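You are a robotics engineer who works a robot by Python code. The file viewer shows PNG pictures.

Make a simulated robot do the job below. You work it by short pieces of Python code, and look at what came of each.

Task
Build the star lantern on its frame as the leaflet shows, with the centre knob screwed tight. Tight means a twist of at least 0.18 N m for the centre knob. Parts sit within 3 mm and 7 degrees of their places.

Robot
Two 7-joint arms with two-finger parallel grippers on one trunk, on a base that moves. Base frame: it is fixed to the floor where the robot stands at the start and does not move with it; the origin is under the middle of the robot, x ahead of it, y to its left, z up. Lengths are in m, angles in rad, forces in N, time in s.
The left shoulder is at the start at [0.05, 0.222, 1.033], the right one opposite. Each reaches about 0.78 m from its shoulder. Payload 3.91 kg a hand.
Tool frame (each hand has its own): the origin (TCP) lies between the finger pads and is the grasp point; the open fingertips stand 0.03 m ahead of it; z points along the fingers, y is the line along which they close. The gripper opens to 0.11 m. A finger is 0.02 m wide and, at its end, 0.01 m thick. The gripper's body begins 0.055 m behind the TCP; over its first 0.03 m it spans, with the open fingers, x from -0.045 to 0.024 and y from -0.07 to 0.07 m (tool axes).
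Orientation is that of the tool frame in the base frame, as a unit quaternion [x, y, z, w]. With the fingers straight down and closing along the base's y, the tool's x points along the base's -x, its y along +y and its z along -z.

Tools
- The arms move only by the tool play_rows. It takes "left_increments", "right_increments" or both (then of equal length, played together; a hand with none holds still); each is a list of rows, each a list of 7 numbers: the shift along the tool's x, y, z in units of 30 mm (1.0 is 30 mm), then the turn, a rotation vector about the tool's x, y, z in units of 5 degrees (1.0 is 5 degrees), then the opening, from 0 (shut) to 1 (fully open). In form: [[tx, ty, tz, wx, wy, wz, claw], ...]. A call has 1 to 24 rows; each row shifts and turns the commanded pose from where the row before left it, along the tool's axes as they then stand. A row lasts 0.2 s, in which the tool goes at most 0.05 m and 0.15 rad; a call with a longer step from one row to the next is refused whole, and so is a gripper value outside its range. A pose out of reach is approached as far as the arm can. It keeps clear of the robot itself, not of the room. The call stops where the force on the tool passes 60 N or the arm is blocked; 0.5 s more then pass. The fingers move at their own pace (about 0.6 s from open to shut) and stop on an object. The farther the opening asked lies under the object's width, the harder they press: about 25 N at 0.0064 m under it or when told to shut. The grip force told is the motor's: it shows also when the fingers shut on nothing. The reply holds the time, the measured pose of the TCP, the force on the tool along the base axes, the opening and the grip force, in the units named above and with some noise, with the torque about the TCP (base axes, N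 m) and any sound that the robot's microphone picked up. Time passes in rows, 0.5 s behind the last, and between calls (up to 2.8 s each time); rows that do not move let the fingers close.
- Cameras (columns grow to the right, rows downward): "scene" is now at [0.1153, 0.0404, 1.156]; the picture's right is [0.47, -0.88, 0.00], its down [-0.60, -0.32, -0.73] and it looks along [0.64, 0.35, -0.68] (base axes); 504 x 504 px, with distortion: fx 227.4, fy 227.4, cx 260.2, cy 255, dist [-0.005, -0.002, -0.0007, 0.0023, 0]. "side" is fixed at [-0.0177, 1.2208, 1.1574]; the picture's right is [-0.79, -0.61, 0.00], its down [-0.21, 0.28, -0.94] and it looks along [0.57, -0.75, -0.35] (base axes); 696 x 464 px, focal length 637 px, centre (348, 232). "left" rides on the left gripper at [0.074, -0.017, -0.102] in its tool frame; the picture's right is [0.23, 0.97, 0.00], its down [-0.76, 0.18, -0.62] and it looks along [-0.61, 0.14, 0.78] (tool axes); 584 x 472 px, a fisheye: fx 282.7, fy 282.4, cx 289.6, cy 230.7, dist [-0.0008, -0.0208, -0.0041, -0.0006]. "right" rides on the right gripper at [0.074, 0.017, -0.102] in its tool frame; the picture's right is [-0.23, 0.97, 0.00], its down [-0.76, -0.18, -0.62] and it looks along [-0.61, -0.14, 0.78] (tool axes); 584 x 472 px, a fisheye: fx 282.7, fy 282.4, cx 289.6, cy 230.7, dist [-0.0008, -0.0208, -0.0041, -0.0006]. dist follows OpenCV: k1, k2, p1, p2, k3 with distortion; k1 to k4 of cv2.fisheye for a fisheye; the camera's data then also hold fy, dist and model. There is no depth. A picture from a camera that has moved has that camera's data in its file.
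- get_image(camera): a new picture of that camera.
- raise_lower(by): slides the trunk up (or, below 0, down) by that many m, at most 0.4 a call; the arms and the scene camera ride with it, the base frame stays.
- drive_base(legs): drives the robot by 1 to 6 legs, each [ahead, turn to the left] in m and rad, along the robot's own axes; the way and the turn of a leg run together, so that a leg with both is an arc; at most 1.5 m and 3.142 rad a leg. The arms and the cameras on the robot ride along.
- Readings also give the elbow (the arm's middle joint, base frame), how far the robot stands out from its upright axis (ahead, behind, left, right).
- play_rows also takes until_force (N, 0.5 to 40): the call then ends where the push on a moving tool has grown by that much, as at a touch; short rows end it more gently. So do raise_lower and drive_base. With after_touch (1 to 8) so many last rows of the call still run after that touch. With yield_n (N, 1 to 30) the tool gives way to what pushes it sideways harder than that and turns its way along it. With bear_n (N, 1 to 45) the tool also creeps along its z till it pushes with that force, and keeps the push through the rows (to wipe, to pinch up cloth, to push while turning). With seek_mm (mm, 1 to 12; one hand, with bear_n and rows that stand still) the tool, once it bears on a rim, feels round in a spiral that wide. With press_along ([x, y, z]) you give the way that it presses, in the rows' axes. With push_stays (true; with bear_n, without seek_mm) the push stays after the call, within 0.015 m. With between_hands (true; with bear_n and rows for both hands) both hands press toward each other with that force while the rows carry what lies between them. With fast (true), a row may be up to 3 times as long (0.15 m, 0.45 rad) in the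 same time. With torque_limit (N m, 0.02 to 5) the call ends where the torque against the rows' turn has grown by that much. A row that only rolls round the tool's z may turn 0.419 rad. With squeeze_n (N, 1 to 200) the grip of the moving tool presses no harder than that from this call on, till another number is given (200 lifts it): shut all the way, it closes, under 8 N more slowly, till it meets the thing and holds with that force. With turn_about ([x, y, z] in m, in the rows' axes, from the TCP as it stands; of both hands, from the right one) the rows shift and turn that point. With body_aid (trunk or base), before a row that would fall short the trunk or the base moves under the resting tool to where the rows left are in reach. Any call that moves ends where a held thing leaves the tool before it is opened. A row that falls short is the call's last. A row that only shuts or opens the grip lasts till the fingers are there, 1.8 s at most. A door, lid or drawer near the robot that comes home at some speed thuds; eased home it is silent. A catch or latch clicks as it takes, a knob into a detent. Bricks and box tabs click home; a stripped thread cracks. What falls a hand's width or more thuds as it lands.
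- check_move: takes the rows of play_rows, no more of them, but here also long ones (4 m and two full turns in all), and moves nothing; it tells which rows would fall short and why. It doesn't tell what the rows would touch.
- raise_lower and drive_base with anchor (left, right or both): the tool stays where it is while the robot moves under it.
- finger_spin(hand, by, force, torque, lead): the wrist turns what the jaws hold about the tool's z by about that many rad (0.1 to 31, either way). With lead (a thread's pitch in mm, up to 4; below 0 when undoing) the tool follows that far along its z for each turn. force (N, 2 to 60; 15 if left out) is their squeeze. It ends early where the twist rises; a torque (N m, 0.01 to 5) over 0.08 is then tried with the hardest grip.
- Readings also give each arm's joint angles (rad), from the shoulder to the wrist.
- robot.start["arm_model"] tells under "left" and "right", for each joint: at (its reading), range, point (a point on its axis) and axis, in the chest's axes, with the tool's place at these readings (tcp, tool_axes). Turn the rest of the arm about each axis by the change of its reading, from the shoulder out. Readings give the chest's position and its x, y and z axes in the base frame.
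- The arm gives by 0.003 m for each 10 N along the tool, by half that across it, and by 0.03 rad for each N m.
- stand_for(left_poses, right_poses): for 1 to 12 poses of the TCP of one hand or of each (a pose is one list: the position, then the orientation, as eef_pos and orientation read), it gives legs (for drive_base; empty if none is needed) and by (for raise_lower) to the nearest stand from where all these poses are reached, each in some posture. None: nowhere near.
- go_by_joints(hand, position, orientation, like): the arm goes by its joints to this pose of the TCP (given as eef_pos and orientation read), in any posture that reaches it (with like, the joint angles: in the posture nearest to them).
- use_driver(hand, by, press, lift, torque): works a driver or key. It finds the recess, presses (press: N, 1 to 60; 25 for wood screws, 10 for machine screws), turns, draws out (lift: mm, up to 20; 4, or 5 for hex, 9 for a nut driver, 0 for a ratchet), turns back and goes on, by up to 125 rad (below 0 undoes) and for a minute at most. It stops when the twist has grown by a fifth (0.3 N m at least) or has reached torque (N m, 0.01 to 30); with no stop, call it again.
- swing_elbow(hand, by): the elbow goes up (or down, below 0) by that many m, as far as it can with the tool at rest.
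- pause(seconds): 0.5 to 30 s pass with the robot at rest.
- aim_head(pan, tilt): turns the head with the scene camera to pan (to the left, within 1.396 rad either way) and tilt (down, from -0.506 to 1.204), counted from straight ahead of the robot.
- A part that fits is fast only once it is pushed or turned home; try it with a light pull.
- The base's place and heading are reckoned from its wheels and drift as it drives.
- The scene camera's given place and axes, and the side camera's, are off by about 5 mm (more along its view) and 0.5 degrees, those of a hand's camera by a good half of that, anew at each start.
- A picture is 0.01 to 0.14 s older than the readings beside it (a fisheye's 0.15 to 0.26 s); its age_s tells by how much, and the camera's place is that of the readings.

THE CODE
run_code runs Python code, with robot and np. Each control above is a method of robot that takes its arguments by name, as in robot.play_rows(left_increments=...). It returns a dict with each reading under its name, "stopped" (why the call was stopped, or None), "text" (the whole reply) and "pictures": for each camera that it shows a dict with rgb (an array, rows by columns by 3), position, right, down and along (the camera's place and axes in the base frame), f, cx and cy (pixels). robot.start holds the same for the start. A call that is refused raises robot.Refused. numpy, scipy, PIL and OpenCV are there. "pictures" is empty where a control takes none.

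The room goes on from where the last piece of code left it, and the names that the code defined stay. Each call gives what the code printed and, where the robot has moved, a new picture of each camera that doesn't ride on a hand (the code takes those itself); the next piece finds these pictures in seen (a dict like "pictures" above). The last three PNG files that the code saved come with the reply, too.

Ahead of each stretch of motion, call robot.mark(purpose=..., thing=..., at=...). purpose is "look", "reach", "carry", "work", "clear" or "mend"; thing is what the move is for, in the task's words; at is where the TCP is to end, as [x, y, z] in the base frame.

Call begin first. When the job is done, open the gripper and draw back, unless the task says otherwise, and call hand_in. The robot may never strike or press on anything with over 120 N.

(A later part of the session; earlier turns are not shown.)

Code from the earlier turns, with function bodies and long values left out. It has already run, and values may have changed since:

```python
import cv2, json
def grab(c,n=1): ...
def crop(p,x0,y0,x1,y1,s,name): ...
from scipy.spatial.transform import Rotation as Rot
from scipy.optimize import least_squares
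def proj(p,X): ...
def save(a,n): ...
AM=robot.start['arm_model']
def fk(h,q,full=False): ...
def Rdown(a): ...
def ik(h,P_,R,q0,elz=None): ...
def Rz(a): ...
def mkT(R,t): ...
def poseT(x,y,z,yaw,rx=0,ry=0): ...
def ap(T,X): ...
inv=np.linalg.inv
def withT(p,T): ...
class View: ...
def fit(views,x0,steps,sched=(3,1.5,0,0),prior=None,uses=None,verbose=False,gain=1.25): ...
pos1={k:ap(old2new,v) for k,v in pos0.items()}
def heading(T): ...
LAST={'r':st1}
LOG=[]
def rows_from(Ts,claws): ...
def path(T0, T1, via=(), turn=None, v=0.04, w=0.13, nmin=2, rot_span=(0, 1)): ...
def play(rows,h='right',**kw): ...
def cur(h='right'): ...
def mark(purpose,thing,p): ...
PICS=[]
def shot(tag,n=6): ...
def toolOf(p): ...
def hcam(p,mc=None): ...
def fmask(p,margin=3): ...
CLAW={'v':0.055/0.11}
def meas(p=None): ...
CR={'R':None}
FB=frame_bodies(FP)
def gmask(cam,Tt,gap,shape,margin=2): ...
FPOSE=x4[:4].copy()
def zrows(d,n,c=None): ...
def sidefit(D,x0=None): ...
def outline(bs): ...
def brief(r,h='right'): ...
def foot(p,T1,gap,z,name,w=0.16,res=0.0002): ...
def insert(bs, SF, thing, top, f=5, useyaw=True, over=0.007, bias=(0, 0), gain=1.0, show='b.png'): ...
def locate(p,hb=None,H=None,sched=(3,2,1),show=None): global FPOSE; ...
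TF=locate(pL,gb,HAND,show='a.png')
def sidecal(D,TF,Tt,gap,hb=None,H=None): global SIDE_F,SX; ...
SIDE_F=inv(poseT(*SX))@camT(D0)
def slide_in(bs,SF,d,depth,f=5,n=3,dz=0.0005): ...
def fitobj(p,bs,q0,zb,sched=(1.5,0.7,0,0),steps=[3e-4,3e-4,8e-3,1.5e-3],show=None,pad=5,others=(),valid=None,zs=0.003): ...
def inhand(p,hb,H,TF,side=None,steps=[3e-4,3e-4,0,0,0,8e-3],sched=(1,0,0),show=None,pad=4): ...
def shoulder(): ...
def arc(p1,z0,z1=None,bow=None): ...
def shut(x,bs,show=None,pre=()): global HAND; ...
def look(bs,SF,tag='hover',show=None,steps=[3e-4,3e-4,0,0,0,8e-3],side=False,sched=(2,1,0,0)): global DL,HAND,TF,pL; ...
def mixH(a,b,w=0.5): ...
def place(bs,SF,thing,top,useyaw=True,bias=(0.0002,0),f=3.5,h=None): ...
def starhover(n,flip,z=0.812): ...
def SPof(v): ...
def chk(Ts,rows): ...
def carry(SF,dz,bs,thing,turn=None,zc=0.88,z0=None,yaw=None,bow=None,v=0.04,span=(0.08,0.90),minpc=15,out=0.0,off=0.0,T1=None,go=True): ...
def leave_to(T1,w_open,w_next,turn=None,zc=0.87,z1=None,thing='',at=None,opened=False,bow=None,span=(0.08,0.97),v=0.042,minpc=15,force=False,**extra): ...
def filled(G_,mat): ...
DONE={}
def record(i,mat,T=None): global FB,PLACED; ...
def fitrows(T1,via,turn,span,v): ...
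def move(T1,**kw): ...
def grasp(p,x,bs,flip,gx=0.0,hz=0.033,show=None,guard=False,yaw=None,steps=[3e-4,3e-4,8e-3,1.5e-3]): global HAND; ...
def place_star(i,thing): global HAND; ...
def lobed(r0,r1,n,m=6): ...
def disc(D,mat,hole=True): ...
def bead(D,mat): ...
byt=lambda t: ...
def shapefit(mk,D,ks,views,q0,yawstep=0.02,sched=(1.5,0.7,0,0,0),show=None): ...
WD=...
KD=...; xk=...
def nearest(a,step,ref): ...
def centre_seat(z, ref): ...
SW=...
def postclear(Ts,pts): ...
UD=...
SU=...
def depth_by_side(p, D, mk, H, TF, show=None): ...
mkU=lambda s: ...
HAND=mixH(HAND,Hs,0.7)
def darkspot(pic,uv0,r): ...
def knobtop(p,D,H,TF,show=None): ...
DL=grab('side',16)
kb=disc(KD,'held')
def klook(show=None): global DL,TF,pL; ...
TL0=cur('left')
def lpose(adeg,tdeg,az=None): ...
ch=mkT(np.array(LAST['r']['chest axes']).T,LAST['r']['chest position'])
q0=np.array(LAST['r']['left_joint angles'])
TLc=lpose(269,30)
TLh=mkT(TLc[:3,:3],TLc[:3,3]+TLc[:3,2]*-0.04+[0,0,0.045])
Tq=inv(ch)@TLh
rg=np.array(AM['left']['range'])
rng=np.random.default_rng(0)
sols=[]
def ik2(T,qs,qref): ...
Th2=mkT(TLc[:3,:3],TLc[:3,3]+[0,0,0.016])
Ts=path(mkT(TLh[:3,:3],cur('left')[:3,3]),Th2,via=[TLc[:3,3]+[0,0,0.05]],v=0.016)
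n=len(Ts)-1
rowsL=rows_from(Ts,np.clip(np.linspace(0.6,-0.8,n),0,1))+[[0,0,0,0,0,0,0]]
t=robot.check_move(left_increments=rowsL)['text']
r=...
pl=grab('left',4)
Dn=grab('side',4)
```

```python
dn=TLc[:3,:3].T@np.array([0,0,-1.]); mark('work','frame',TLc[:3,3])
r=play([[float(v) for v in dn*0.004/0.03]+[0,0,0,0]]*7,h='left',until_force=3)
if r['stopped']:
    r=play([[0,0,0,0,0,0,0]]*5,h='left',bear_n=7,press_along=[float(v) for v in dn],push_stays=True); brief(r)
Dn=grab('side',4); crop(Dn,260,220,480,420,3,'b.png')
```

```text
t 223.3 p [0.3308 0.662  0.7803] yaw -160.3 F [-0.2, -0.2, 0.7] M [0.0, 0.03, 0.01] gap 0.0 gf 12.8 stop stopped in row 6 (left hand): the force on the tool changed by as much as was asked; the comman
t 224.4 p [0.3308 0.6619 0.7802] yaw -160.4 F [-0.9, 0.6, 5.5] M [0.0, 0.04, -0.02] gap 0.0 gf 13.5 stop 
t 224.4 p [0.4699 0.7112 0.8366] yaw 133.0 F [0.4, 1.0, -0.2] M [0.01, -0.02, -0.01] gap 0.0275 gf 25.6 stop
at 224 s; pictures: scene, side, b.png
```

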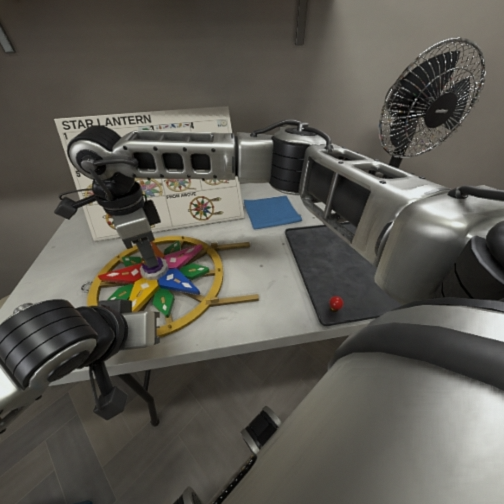

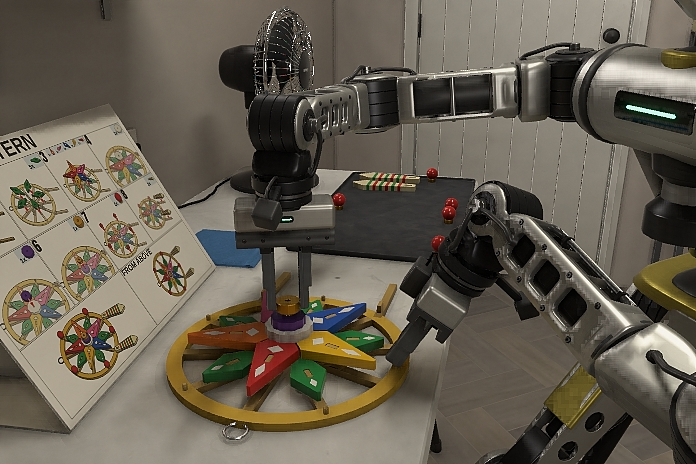

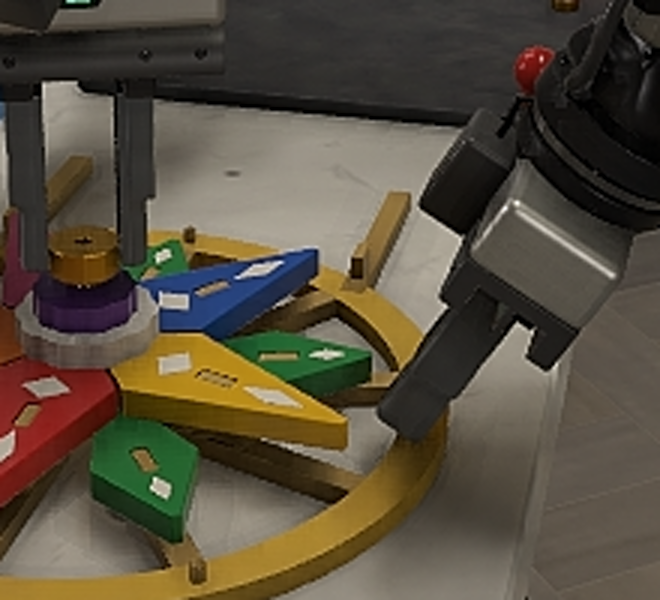

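```python
mark('work','centre knob',meas()[:3,3]-[0,0,0.007])
r=robot.finger_spin(hand='right',by=6.28,force=15,torque=0.24,lead=2.0); LAST['r']=r; LOG.append(r); brief(r); brief(r,'left'); print(r['right_joint angles'])
CLAW['v']=r['right_finger_gap']/0.11
def lmask(p):
    cam=hcam(p); return gmask(cam,cur('left'),0.0,(472,584),8)
_fm=fmask
def kheight(show='a.png'):
    global pL,TF,DL
    pL=shot('knob'); Dn=grab('side',12); dc=withT(Dn,TFs@SIDE_F); DL=Dn
    x0,y0=262,282; im=crop(Dn,x0,y0,x0+56,y0+66,12,None); im=(255*(im/255.)**0.65).astype(np.uint8)
    for z in np.arange(0.056,0.0661,0.002):
        uv=(proj(dc,ap(TFs,[0,0,z]))-[x0,y0]+0.5)*12-0.5; cv2.circle(im,tuple(np.round(uv).astype(int)),2,(0,255,255),-1)
    im2=crop(pL,235,135,345,265,6,None); im2=(255*(im2/255.)**0.65).astype(np.uint8); im2=np.pad(im2,((0,im.shape[0]-im2.shape[0]),(0,0),(0,0)))
    save(np.hstack([im,im2]),show)
TFs=TF.copy(); kheight()
```

```text
t 241.8 p [0.4698 0.709  0.8363] yaw -46.6 F [0.8, -0.7, -0.7] M [-0.02, -0.01, 0.0] gap 0.043 gf 0.1 stop 
    ['fingers rolled: 6.283', 'strokes: 3']
t 241.8 p [0.3311 0.6615 0.7802] yaw -160.4 F [-0.1, 0.4, 7.7] M [0.03, 0.01, -0.01] gap 0.0 gf 13.2 stop 
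    ['fingers rolled: 6.283', 'strokes: 3']
[1.368, 0.417, -1.293, 1.41, -1.789, 1.726, 2.705]
at 242 s; pictures: scene, side, a.png
```

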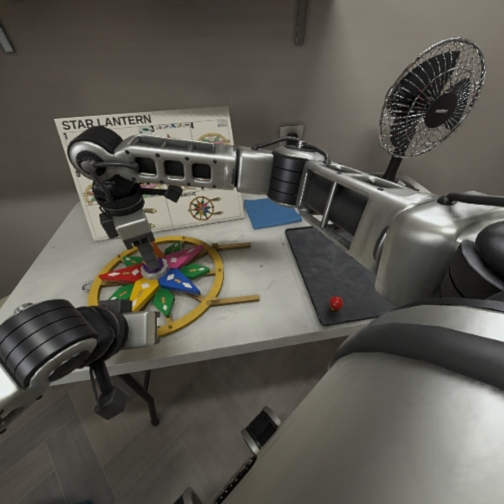

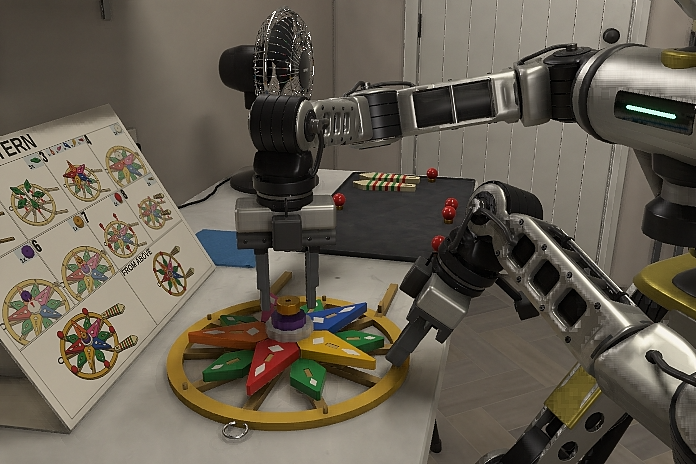

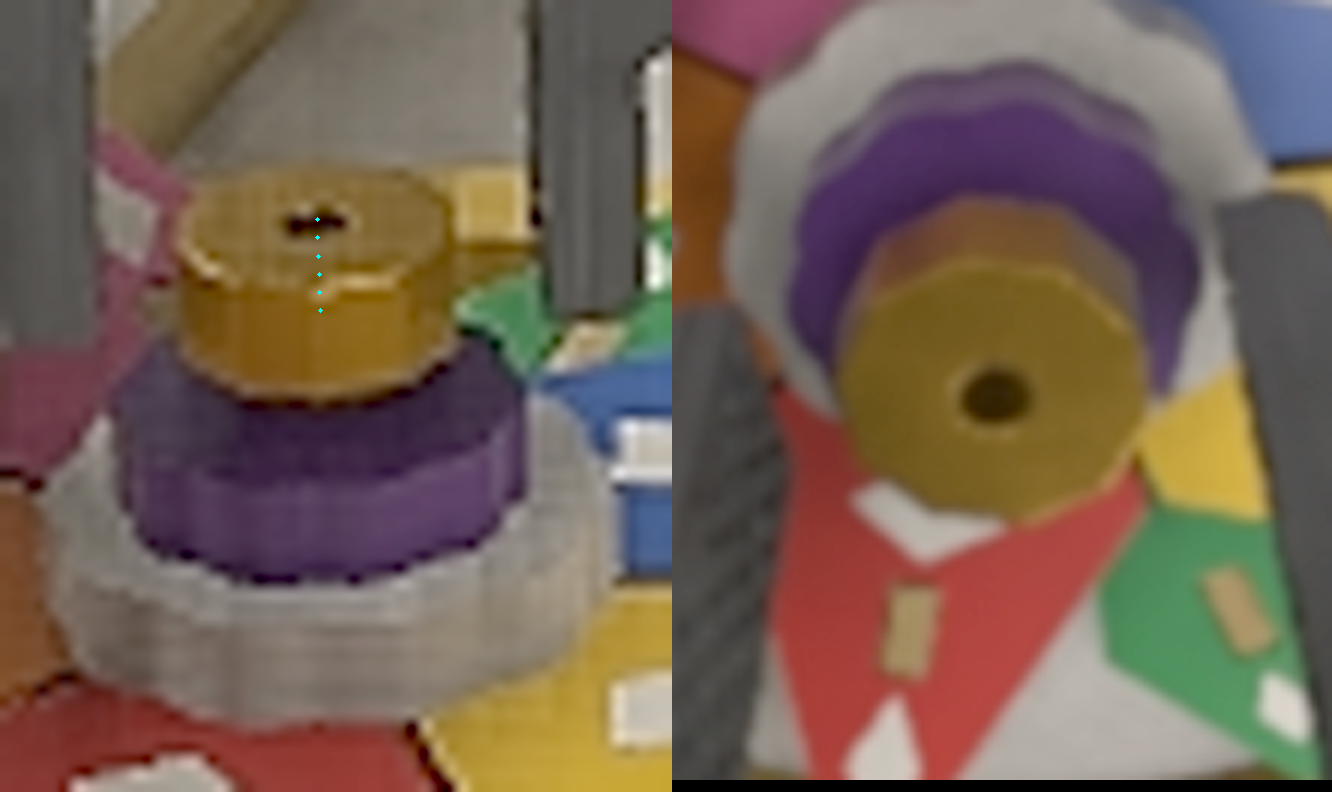

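```python
LEFT_IN={'v':True}
def fmask(p,margin=3):
    m=_fm(p,margin)
    if LEFT_IN['v']:
        cam=hcam(p); mm=np.zeros((472,584),np.uint8); Tl=cur('left')
        for X in ([[x,y,z] for x in(-0.012,0.012) for y in(-0.019,0.019) for z in(-0.05,0.031)],[[x,y,z] for x in(-0.045,0.03) for y in(-0.075,0.075) for z in(-0.12,-0.04)]):
            cv2.fillConvexPoly(mm,cv2.convexHull(np.round(proj(cam,ap(Tl,X))).astype(np.int32)),1)
        m=m&(cv2.dilate(mm,np.ones((13,13),np.uint8))==0)
    return m
_gm=gmask
def gmask(cam,Tt,gap,shape,margin=2):
    m=_gm(cam,Tt,gap,shape,margin)
    return m&_gm(cam,cur('left'),0.0,shape,margin+4) if LEFT_IN['v'] else m
def kmeasure(show=None):
    global TF,HAND,pL,DL
    pL=shot('knob'); DL=grab('side',12); Hk=inv(toolOf(pL))@poseT(*FPOSE)@poseT(0,0,kmeasure.z-0.013,0)
    TF=locate(pL,kb,Hk); Hk=inv(toolOf(pL))@TF@poseT(0,0,kmeasure.z-0.013,0); sidecal(DL,TF,toolOf(pL),pL['rd']['right_finger_gap'],kb,Hk)
    X=knobtop(pL,DL,Hk,TF,show); kmeasure.z=ap(inv(TF),X)[2]; return X
kmeasure.z=0.0653; kmeasure('a.png'); print(LOG[-1]['text'][-400:])
```

```text
frame [ 0.4677  0.7096  0.751  -1.2166 -0.0011 -0.0005] [11.9] 0
   side: frame at [ 0.4536  0.7219  0.7535 -1.1932] [23.0]
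   knob top in frame axes [-0.27 -0.34 64.83] in hand [-2.49 -0.69 22.73] [array([-0.4,  0.1]), array([0.2, 0. ])]
 -1.293, 1.41, -1.789, 1.726, 2.705]
right_elbow: [0.5389, 0.435, 0.9833]
trunk travel left (down, up): [-0.277, 0.205]
robot x, y, heading: [0.085, 0.3598, 0.942]
stands out: [0.567, 0.293, 0.369, 0.395]
chest position: [0.0856, 0.3612, 1.0354]
chest axes: [[0.589, 0.8081, 0.0005], [-0.8081, 0.589, -0.0001], [-0.0004, -0.0004, 1.0]]
head pan, tilt: [-0.719, 0.782]
fingers rolled: 6.283
strokes: 3
at 242 s; pictures: a.png
```

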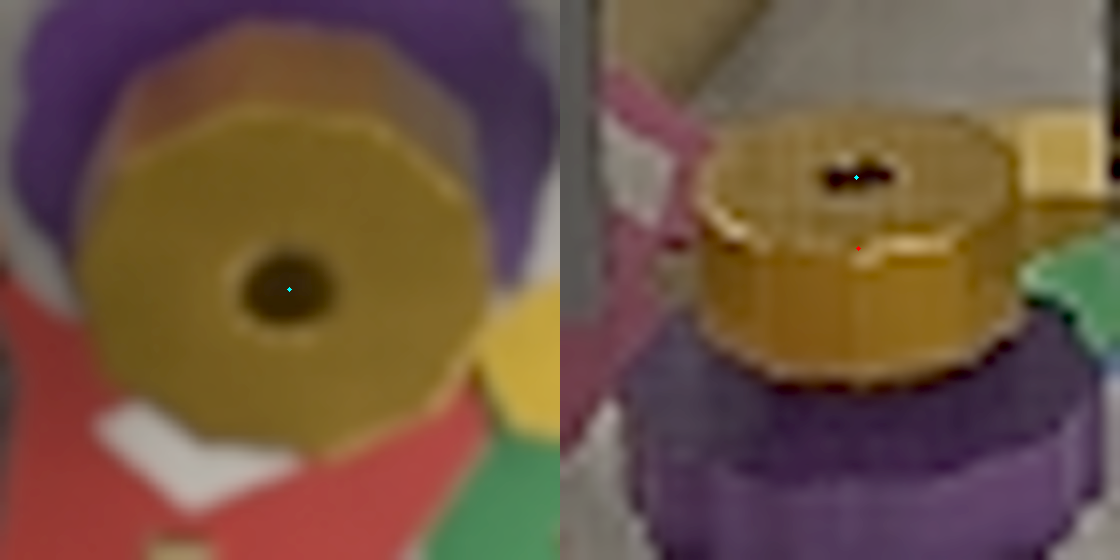

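```python
r=robot.finger_spin(hand='right',by=12.57,force=15,torque=0.24,lead=1.0); LAST['r']=r; LOG.append(r); brief(r); brief(r,'left'); print(r['right_joint angles'])
CLAW['v']=r['right_finger_gap']/0.11
kmeasure('a.png')
```

```text
t 285.7 p [0.4671 0.7099 0.8356] yaw -47.4 F [0.4, 0.2, -0.6] M [0.04, -0.02, 0.02] gap 0.0436 gf 0.1 stop 
    ['fingers rolled: 12.566', 'strokes: 5']
t 285.7 p [0.3308 0.6616 0.7802] yaw -160.4 F [0.9, -0.5, 7.5] M [-0.01, 0.0, -0.04] gap 0.0 gf 12.7 stop 
    ['fingers rolled: 12.566', 'strokes: 5']
[1.36, 0.417, -1.283, 1.421, -1.801, 1.73, 2.724]
   frame [ 0.4686  0.7095  0.7494 -1.2212 -0.0002 -0.0003] [11.0] 0
   side: frame at [ 0.4533  0.7207  0.7535 -1.1981] [22.9]
   knob top in frame axes [-0.19 -0.37 62.77] in hand [-1.03 -0.62 24.23] [array([-0.4,  0.1]), array([0.2, 0. ])]
at 286 s; pictures: scene, side, a.png
```

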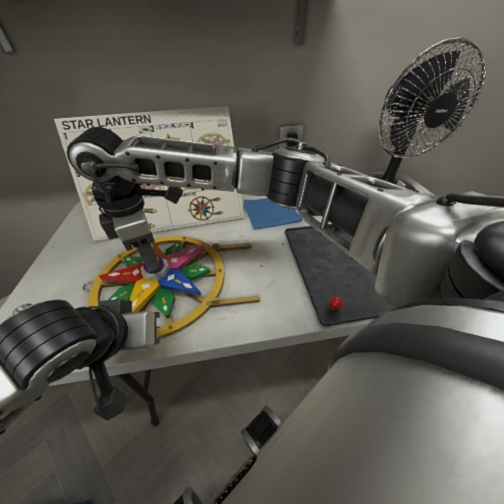

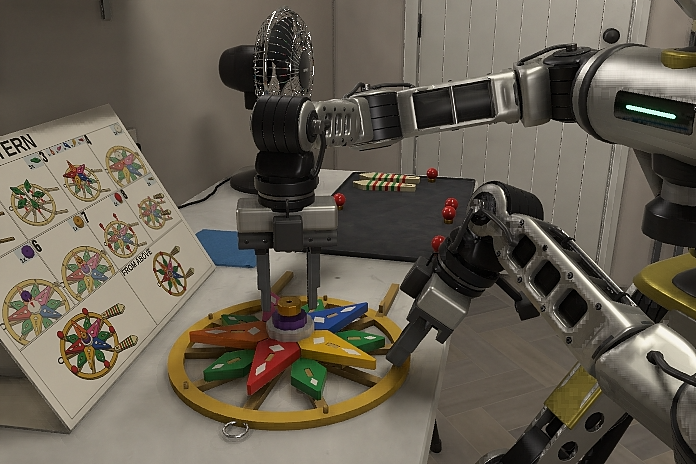

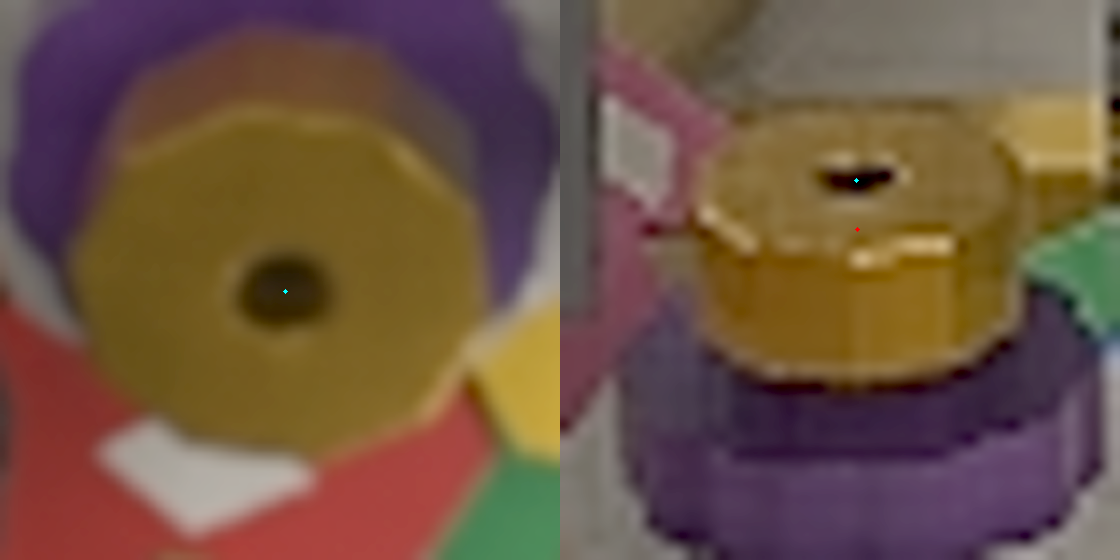

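```python
CR['R']=Rdown(heading(meas()))
play(zrows(0.002,1))
r=robot.finger_spin(hand='right',by=25.0,force=15,torque=0.24,lead=1.1); LAST['r']=r; LOG.append(r); brief(r); brief(r,'left'); print(r['right_joint angles'])
CLAW['v']=r['right_finger_gap']/0.11; kmeasure.z=0.059
kmeasure('a.png')
```

```text
t 286.3 p [0.468  0.7105 0.8328] yaw -47.4 F [-0.2, -0.7, 0.8] M [0.01, -0.01, 0.02] gap 0.0436 gf 0.0 stop 
t 324.7 p [0.4667 0.7087 0.8333] yaw 108.8 F [-1.0, 0.4, -1.4] M [0.01, -0.01, 0.01] gap 0.0435 gf 0.0 stop the twist at the wrist rose to the torque asked for
    ['fingers rolled: 6.336', 'strokes: 5', 'stopped: the twist at the wrist rose to the torque asked for']
t 324.7 p [0.3304 0.6617 0.7802] yaw -160.4 F [-0.7, -0.9, 8.2] M [-0.01, -0.03, -0.04] gap 0.0 gf 13.0 stop the twist at the wrist rose to the torque asked for
    ['fingers rolled: 6.336', 'strokes: 5', 'stopped: the twist at the wrist rose to the torque asked for']
[1.436, 0.438, -1.408, 1.426, -1.712, 1.644, 0.012]
   frame [ 0.4693  0.7041  0.7493 -1.2493 -0.0029 -0.    ] [12.4] 2
   side: frame at [ 0.4541  0.7174  0.7535 -1.2236] [23.3]
   knob top in frame axes [ 1.57  0.54 60.73] in hand [-6.06  0.58 23.72] [array([-0.1,  0.2]), array([-0.1,  0. ])]
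at 325 s; pictures: scene, side, a.png
```

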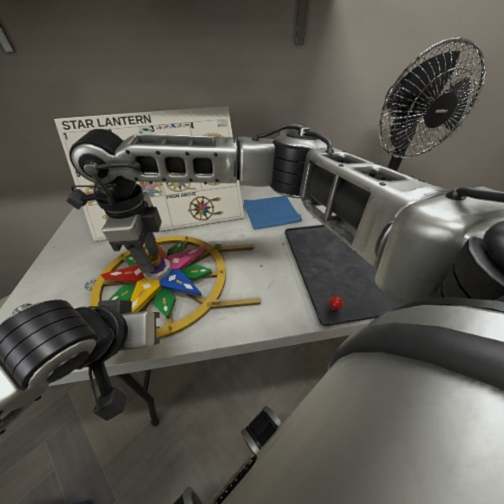

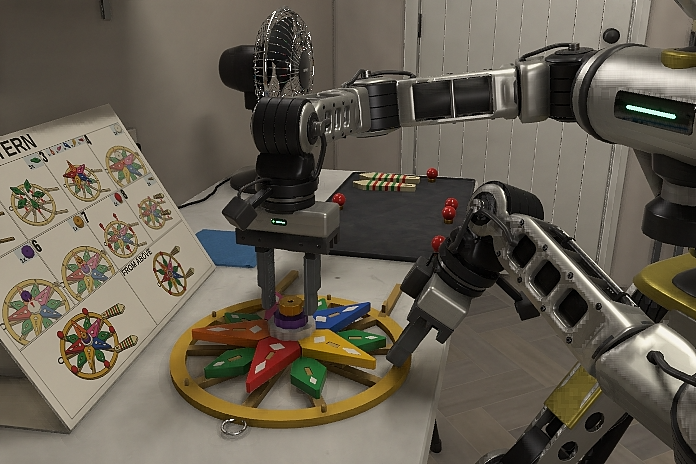

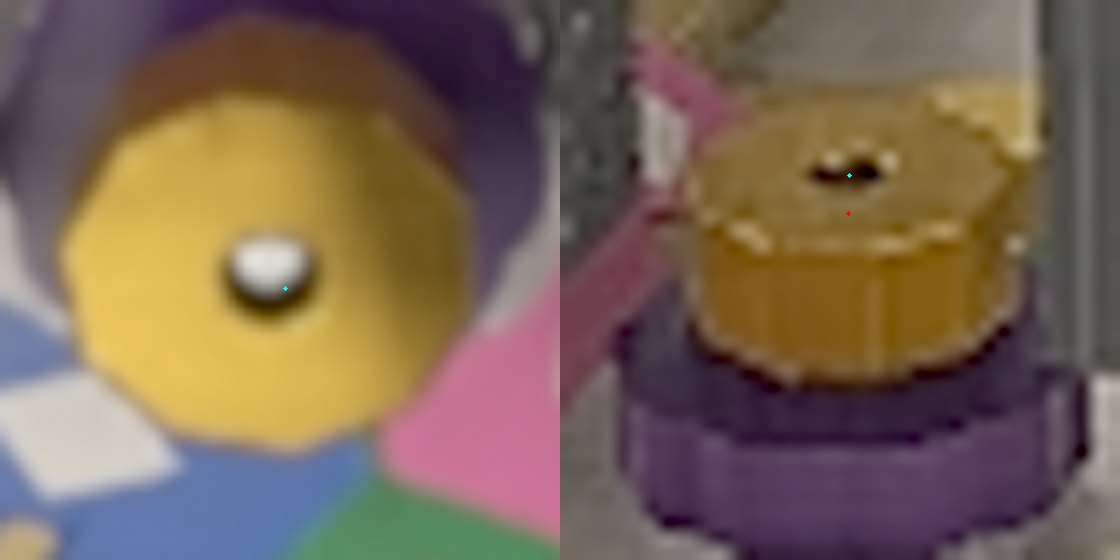

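```python
Dk=grab('side',24); pl=grab('left',12); Sk=grab('scene',8)
g_=lambda im:(255*(im/255.)**0.6).astype(np.uint8)
save(g_(np.hstack([crop(Dk,264,288,320,348,14,None),crop(pl,205,225,275,285,14,None)])),'a.png')
dc=withT(Dk,TF@SIDE_F)
def stack(x): return [(TF,FB,0)]+[(TF@T,bs,lo) for k,(T,bs,lo) in DONE.items() if k not in('w','u')]+[(TF@poseT(x[0],x[1],x[2]-0.010,x[3]),disc(WD,'white',False),3),(TF@poseT(x[4],x[5],x[2],x[7]),disc({**UD,'t':x[6]-x[2]},'purple',False),4),(TF@poseT(x[8],x[9],x[10],x[12]),disc({**KD,'t':x[11]-x[10]},'knob'),7)]
fo={'white','purple','knob'}
v1=View(Dk,lambda x:(dc,stack(x)),0.45,valid=_gm(dc,toolOf(pL),0.0435,(464,696),0)|False,focus=fo,pad=2,w=3); cm=hcam(pL)
v2=View(pL,lambda x:(cm,stack(x)),1.0,valid=fmask(pL,2),focus=fo,pad=4)
x0=np.r_[0,0,0.0345,heading(SW),0,0,0.0445,heading(SU),0,0,0.0475,0.0612,0]
best=None
for y0 in (0,0.2,0.4):
    x0[12]=y0; x=fit([v2],x0,[3e-4,3e-4,0,0.02,3e-4,3e-4,0,0.03,3e-4,3e-4,0,0,0.03],sched=(1,0,0))
    if best is None or fit.rms[0]<best[0]: best=(fit.rms[0],x)
x=fit([v1,v2],best[1],[3e-4,3e-4,4e-4,0.02,3e-4,3e-4,4e-4,0.03,3e-4,3e-4,4e-4,4e-4,0.03],sched=(0.5,0,0,0)); print((x*1000).round(1),fit.rms); xst=x
save(g_(v1.show(x,7)),'b.png'); save(g_(v2.show(x,3)),'c.png')
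```

```text
[    0.4    -0.2    34.8 -2512.9     0.3     0.2    44.7   636.      0.     -0.     49.9    61.7   -94.1] [23.0, 18.6]
at 325 s; pictures: a.png, b.png, c.png
```

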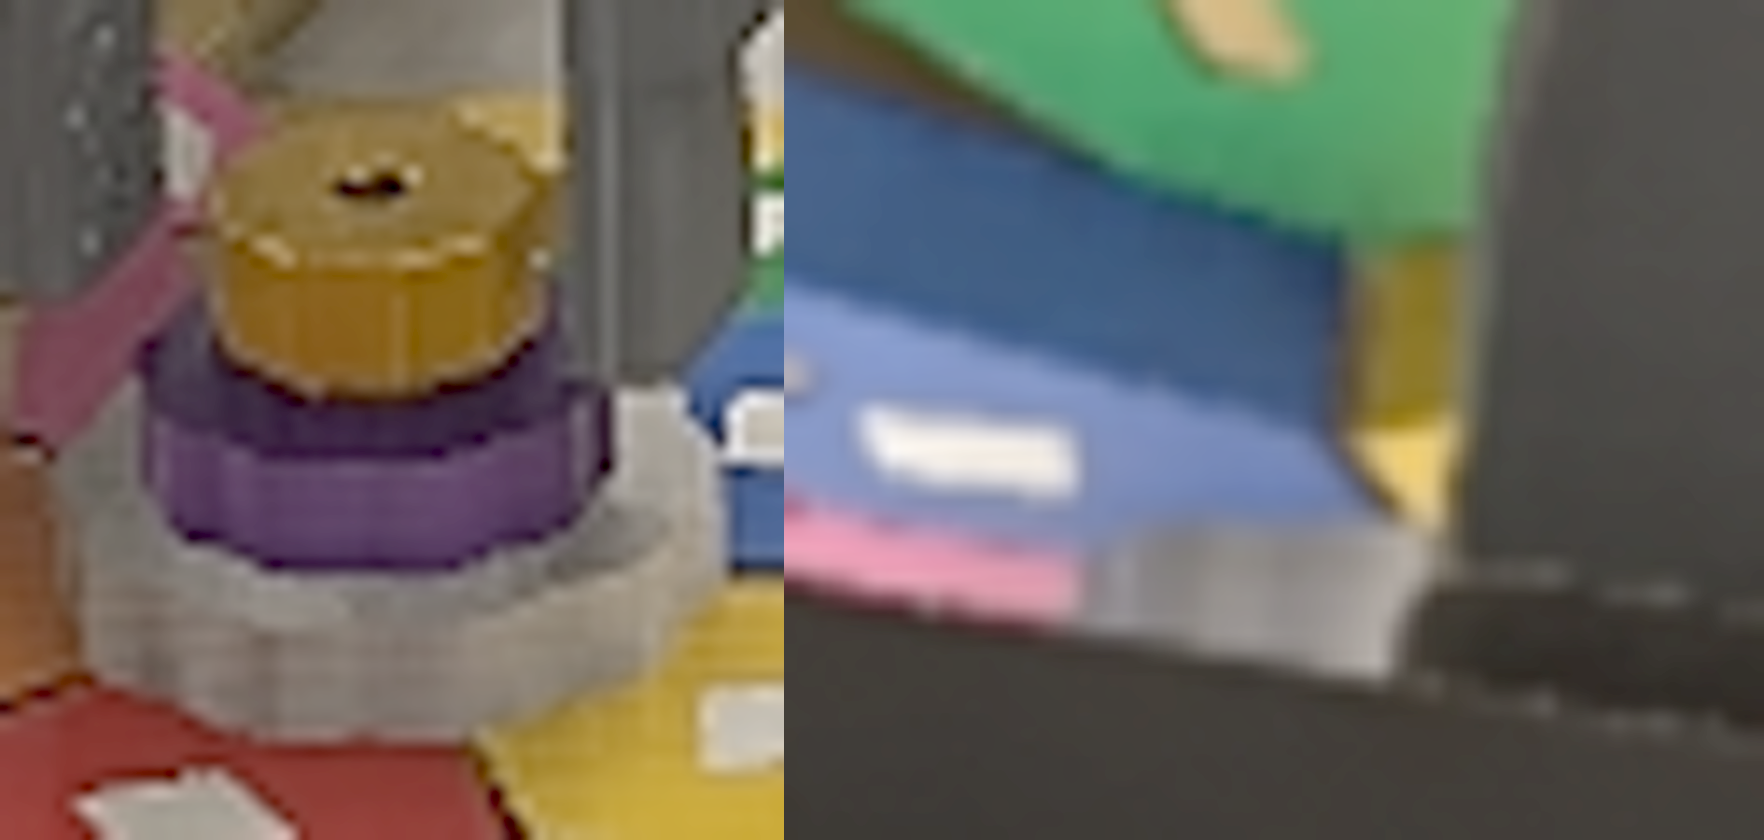

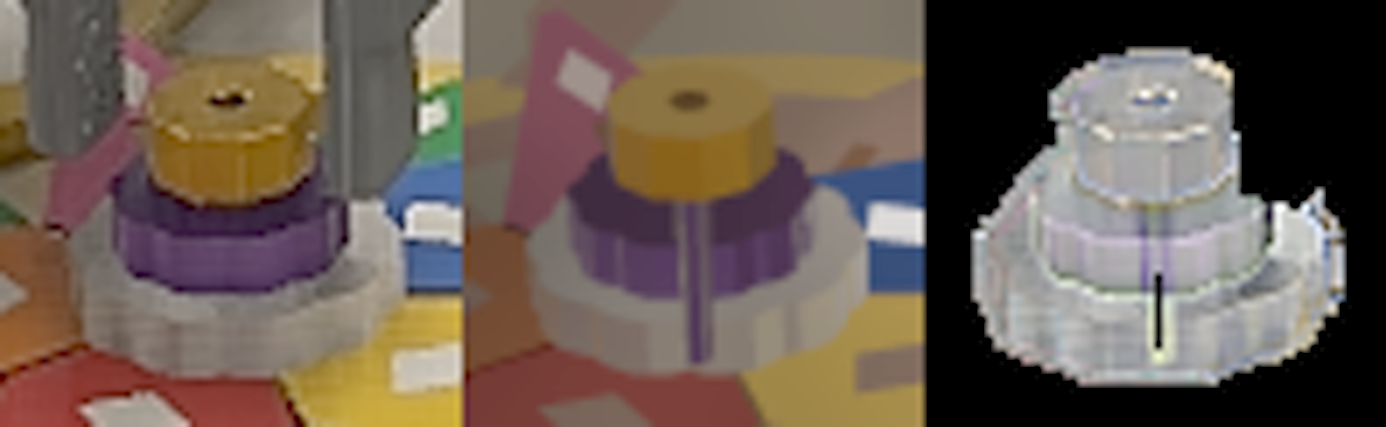

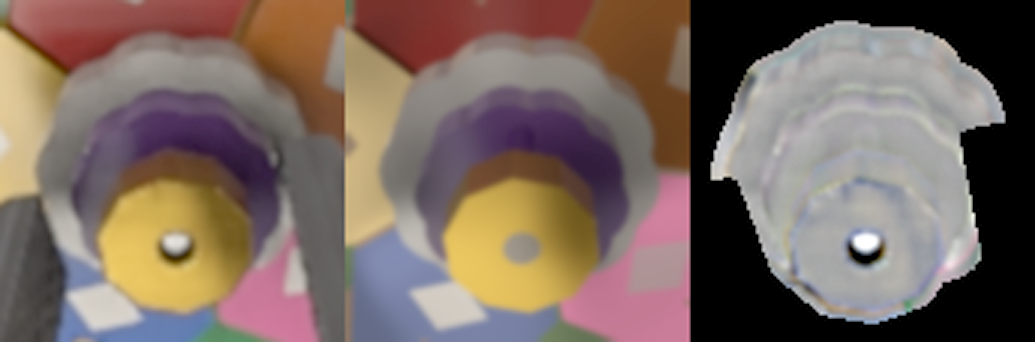

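```python
import inspect
Ds=grab('side',16); Pl=grab('left',10); Pr=grab('right',8); Sc=grab('scene',10)
Kc=np.array([FPOSE[0],FPOSE[1],FPOSE[2]+0.05])
ims=[]
for p,R_,s in ((Ds,22,14),(Pl,44,7),(Pr,44,7),(Sc,22,14)):
    uv=proj(p,Kc); print(uv)
    x0,y0=int(uv[0])-R_,int(uv[1])-R_
    try:
        im=crop(p,max(x0,0),max(y0,0),max(x0,0)+2*R_,max(y0,0)+2*R_,s,None); im=(255*(im/255.)**0.65).astype(np.uint8); ims.append(im)
    except Exception as e: print(e)
ims=[np.pad(i,((0,616-i.shape[0]),(0,616-i.shape[1]),(0,0))) for i in ims]
save(np.vstack([np.hstack(ims[:2]),np.hstack(ims[2:])]),'a.png'); save(Pl['rgb'],'b.png'); save(Pr['rgb'],'c.png')
```

```text
[288.6014 305.4676]
[250.8187 297.8298]
[291.6532 190.9801]
[156.5291 262.6883]
at 325 s; pictures: a.png, b.png, c.png
```

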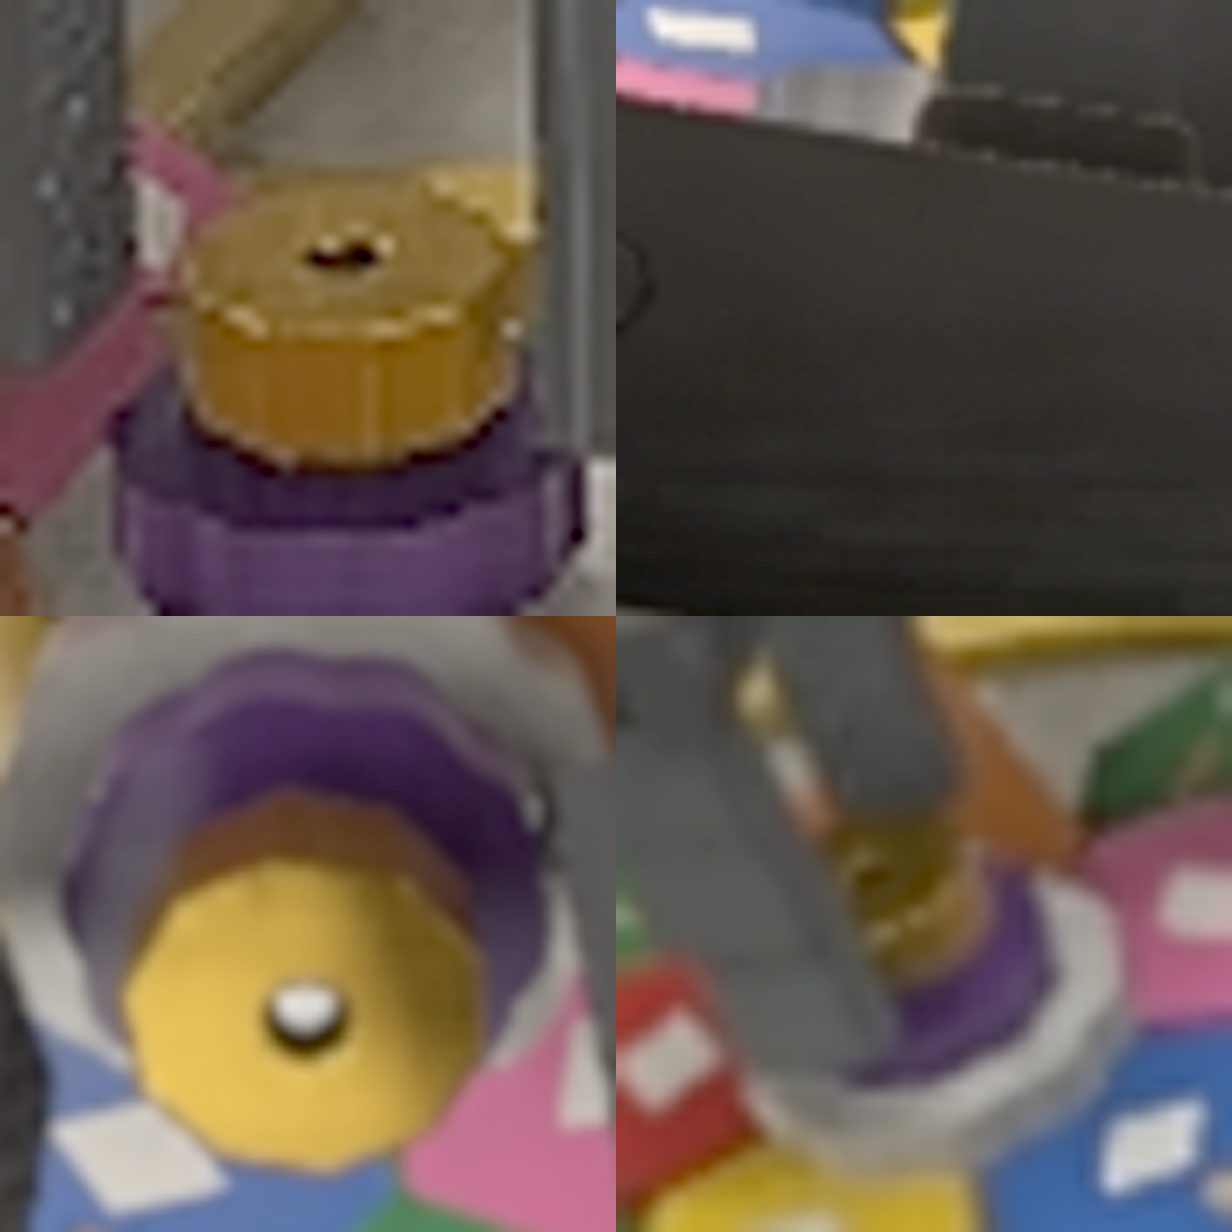

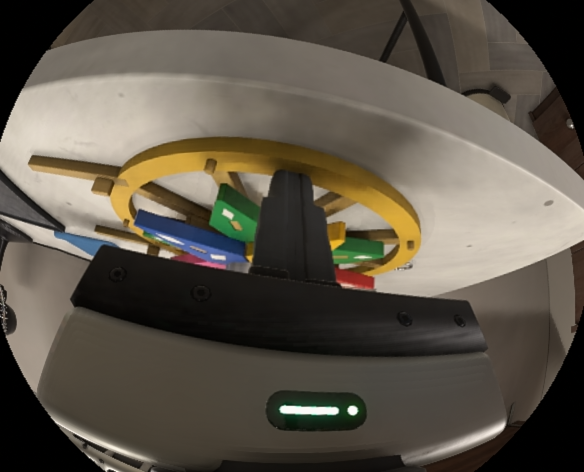

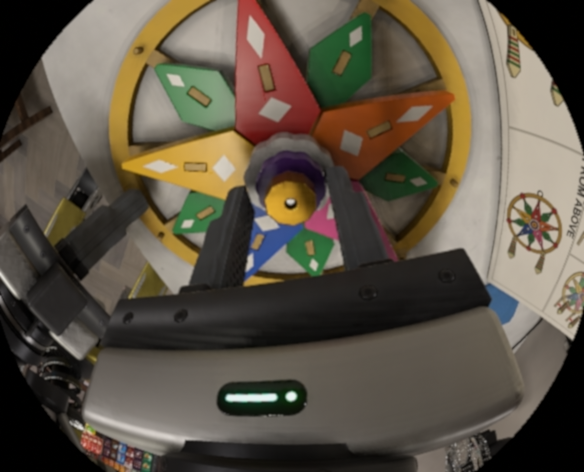

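```python
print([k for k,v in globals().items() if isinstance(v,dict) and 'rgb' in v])
pk0=byt('overKnob'); 
if isinstance(pk0,list): pk0=pk0[-1]
print(xk if 'xk' in globals() else None, pos1)
ims=[]
Kt=np.r_[xk[:2],0.752]
for nm in ['D0','D1']:
    p=globals()[nm]; uv=proj(p,Kt); print(nm,uv); R_=18; s=17
    x0,y0=int(uv[0])-R_,int(uv[1])-R_
    im=crop(p,x0,y0,x0+2*R_,y0+2*R_,s,None); ims.append((255*(im/255.)**0.7).astype(np.uint8))
save(np.hstack(ims),'a.png')
i=[k for k,p in enumerate(PICS) if p['tag']=='overKnob'][0]
ims=[]
for p in (PICS[i-5],PICS[i],PICS[i+1]):
    uv=proj(hcam(p),Kt); print(p['tag'],uv); R_=40; s=7
    x0,y0=max(0,int(uv[0])-R_),max(0,int(uv[1])-R_)
    im=crop(p,x0,y0,x0+2*R_,y0+2*R_,s,None); ims.append((255*(im/255.)**0.7).astype(np.uint8))
save(np.hstack([np.pad(i,((0,560-i.shape[0]),(0,560-i.shape[1]),(0,0))) for i in ims]),'b.png')
```

```text
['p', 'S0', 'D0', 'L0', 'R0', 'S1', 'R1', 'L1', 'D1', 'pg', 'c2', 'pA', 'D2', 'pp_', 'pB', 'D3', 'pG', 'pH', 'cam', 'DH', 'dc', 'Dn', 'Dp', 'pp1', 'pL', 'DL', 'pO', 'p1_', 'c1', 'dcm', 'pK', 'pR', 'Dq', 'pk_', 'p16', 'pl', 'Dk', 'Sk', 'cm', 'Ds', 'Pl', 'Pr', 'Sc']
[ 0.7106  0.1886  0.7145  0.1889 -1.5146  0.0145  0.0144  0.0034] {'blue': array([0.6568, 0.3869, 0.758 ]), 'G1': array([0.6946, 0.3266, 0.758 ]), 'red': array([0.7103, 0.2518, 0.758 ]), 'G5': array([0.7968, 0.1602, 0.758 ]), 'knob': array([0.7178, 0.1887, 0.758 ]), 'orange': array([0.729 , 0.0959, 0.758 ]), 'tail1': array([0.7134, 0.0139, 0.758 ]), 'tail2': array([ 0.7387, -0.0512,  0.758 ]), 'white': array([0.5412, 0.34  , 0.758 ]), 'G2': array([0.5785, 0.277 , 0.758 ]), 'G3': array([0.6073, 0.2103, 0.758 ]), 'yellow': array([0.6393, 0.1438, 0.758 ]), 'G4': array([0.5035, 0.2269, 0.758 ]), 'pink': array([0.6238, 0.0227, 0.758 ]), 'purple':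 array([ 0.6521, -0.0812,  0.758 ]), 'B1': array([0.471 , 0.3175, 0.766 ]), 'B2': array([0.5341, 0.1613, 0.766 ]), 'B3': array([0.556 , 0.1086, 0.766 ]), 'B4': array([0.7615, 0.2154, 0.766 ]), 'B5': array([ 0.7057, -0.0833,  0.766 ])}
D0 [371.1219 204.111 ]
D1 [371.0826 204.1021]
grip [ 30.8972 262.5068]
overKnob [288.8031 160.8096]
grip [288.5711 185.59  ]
at 325 s; pictures: a.png, b.png
```

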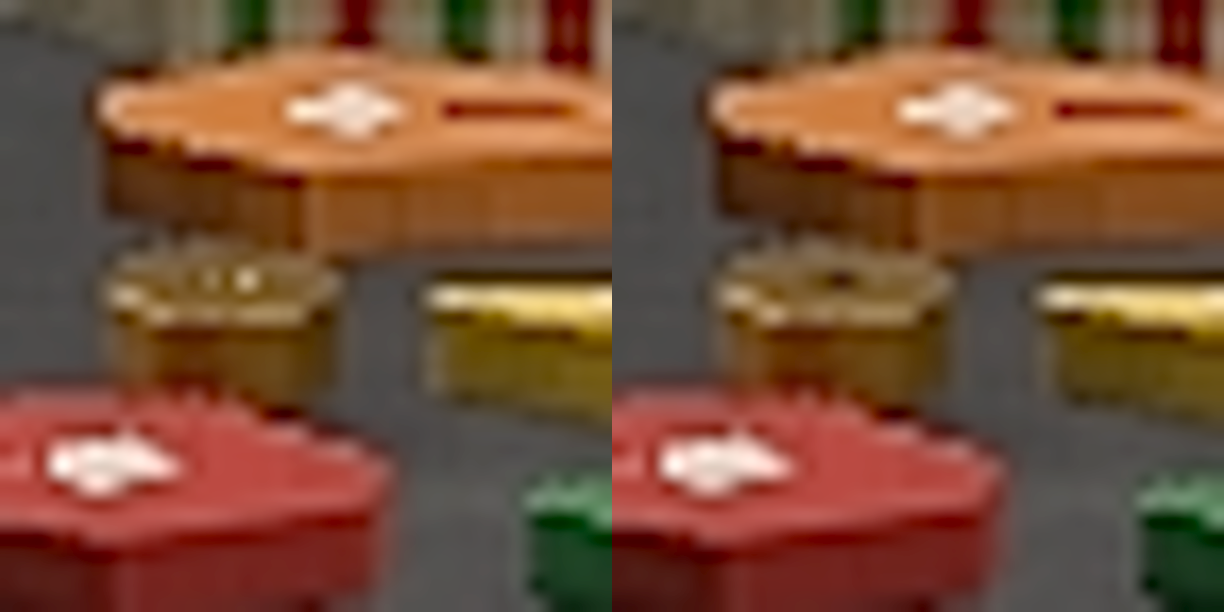

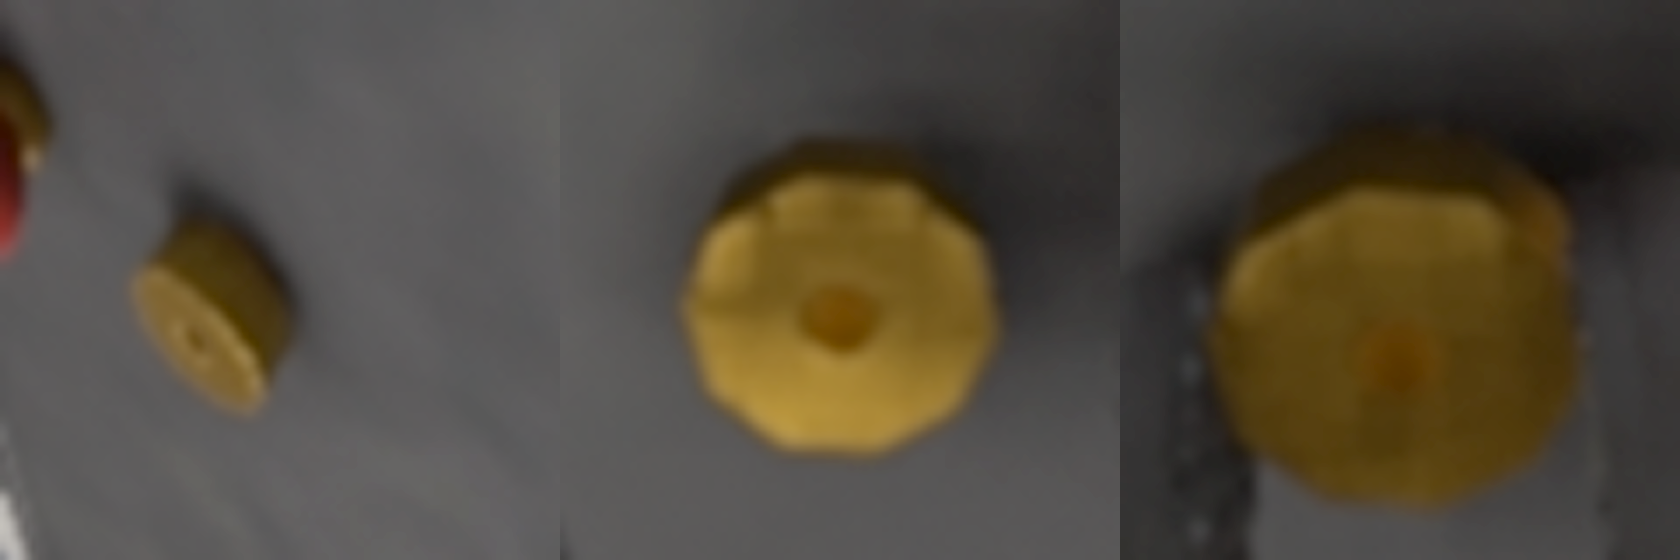

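```python
Kt=np.array([0.7145,0.1889,0.760]); ims=[]; obs=[]
for k,p in enumerate(PICS[:i+2]):
    cam=hcam(p); uv=proj(cam,Kt); d=np.linalg.norm(cam['position']-Kt)
    if 25<uv[0]<560 and 25<uv[1]<440 and d<0.33 and fmask(p)[int(uv[1]),int(uv[0])]:
        R_=24; s=7; x0,y0=int(uv[0])-R_,int(uv[1])-R_
        im=(255*(crop(p,x0,y0,x0+2*R_,y0+2*R_,s,None)/255.)**0.7).astype(np.uint8)
        for z,c in ((0.7445,(255,0,0)),(0.7575,(0,255,0)),(0.7615,(0,255,255))):
            cv2.circle(im,tuple(np.round((proj(cam,np.r_[Kt[:2],z])-[x0,y0]+0.5)*s-0.5).astype(int)),2,c,-1)
        el=np.rad2deg(np.arcsin((cam['position'][2]-Kt[2])/d))
        cv2.putText(im,'%d %s %d'%(k,p['tag'],el),(3,15),0,0.5,(255,255,255),1); ims.append(im)
print(len(ims))
while len(ims)%5: ims.append(np.zeros_like(ims[0]))
save(np.vstack([np.hstack(ims[j:j+5]) for j in range(0,len(ims),5)]),'a.png')
```

```text
15
at 325 s; pictures: a.png
```

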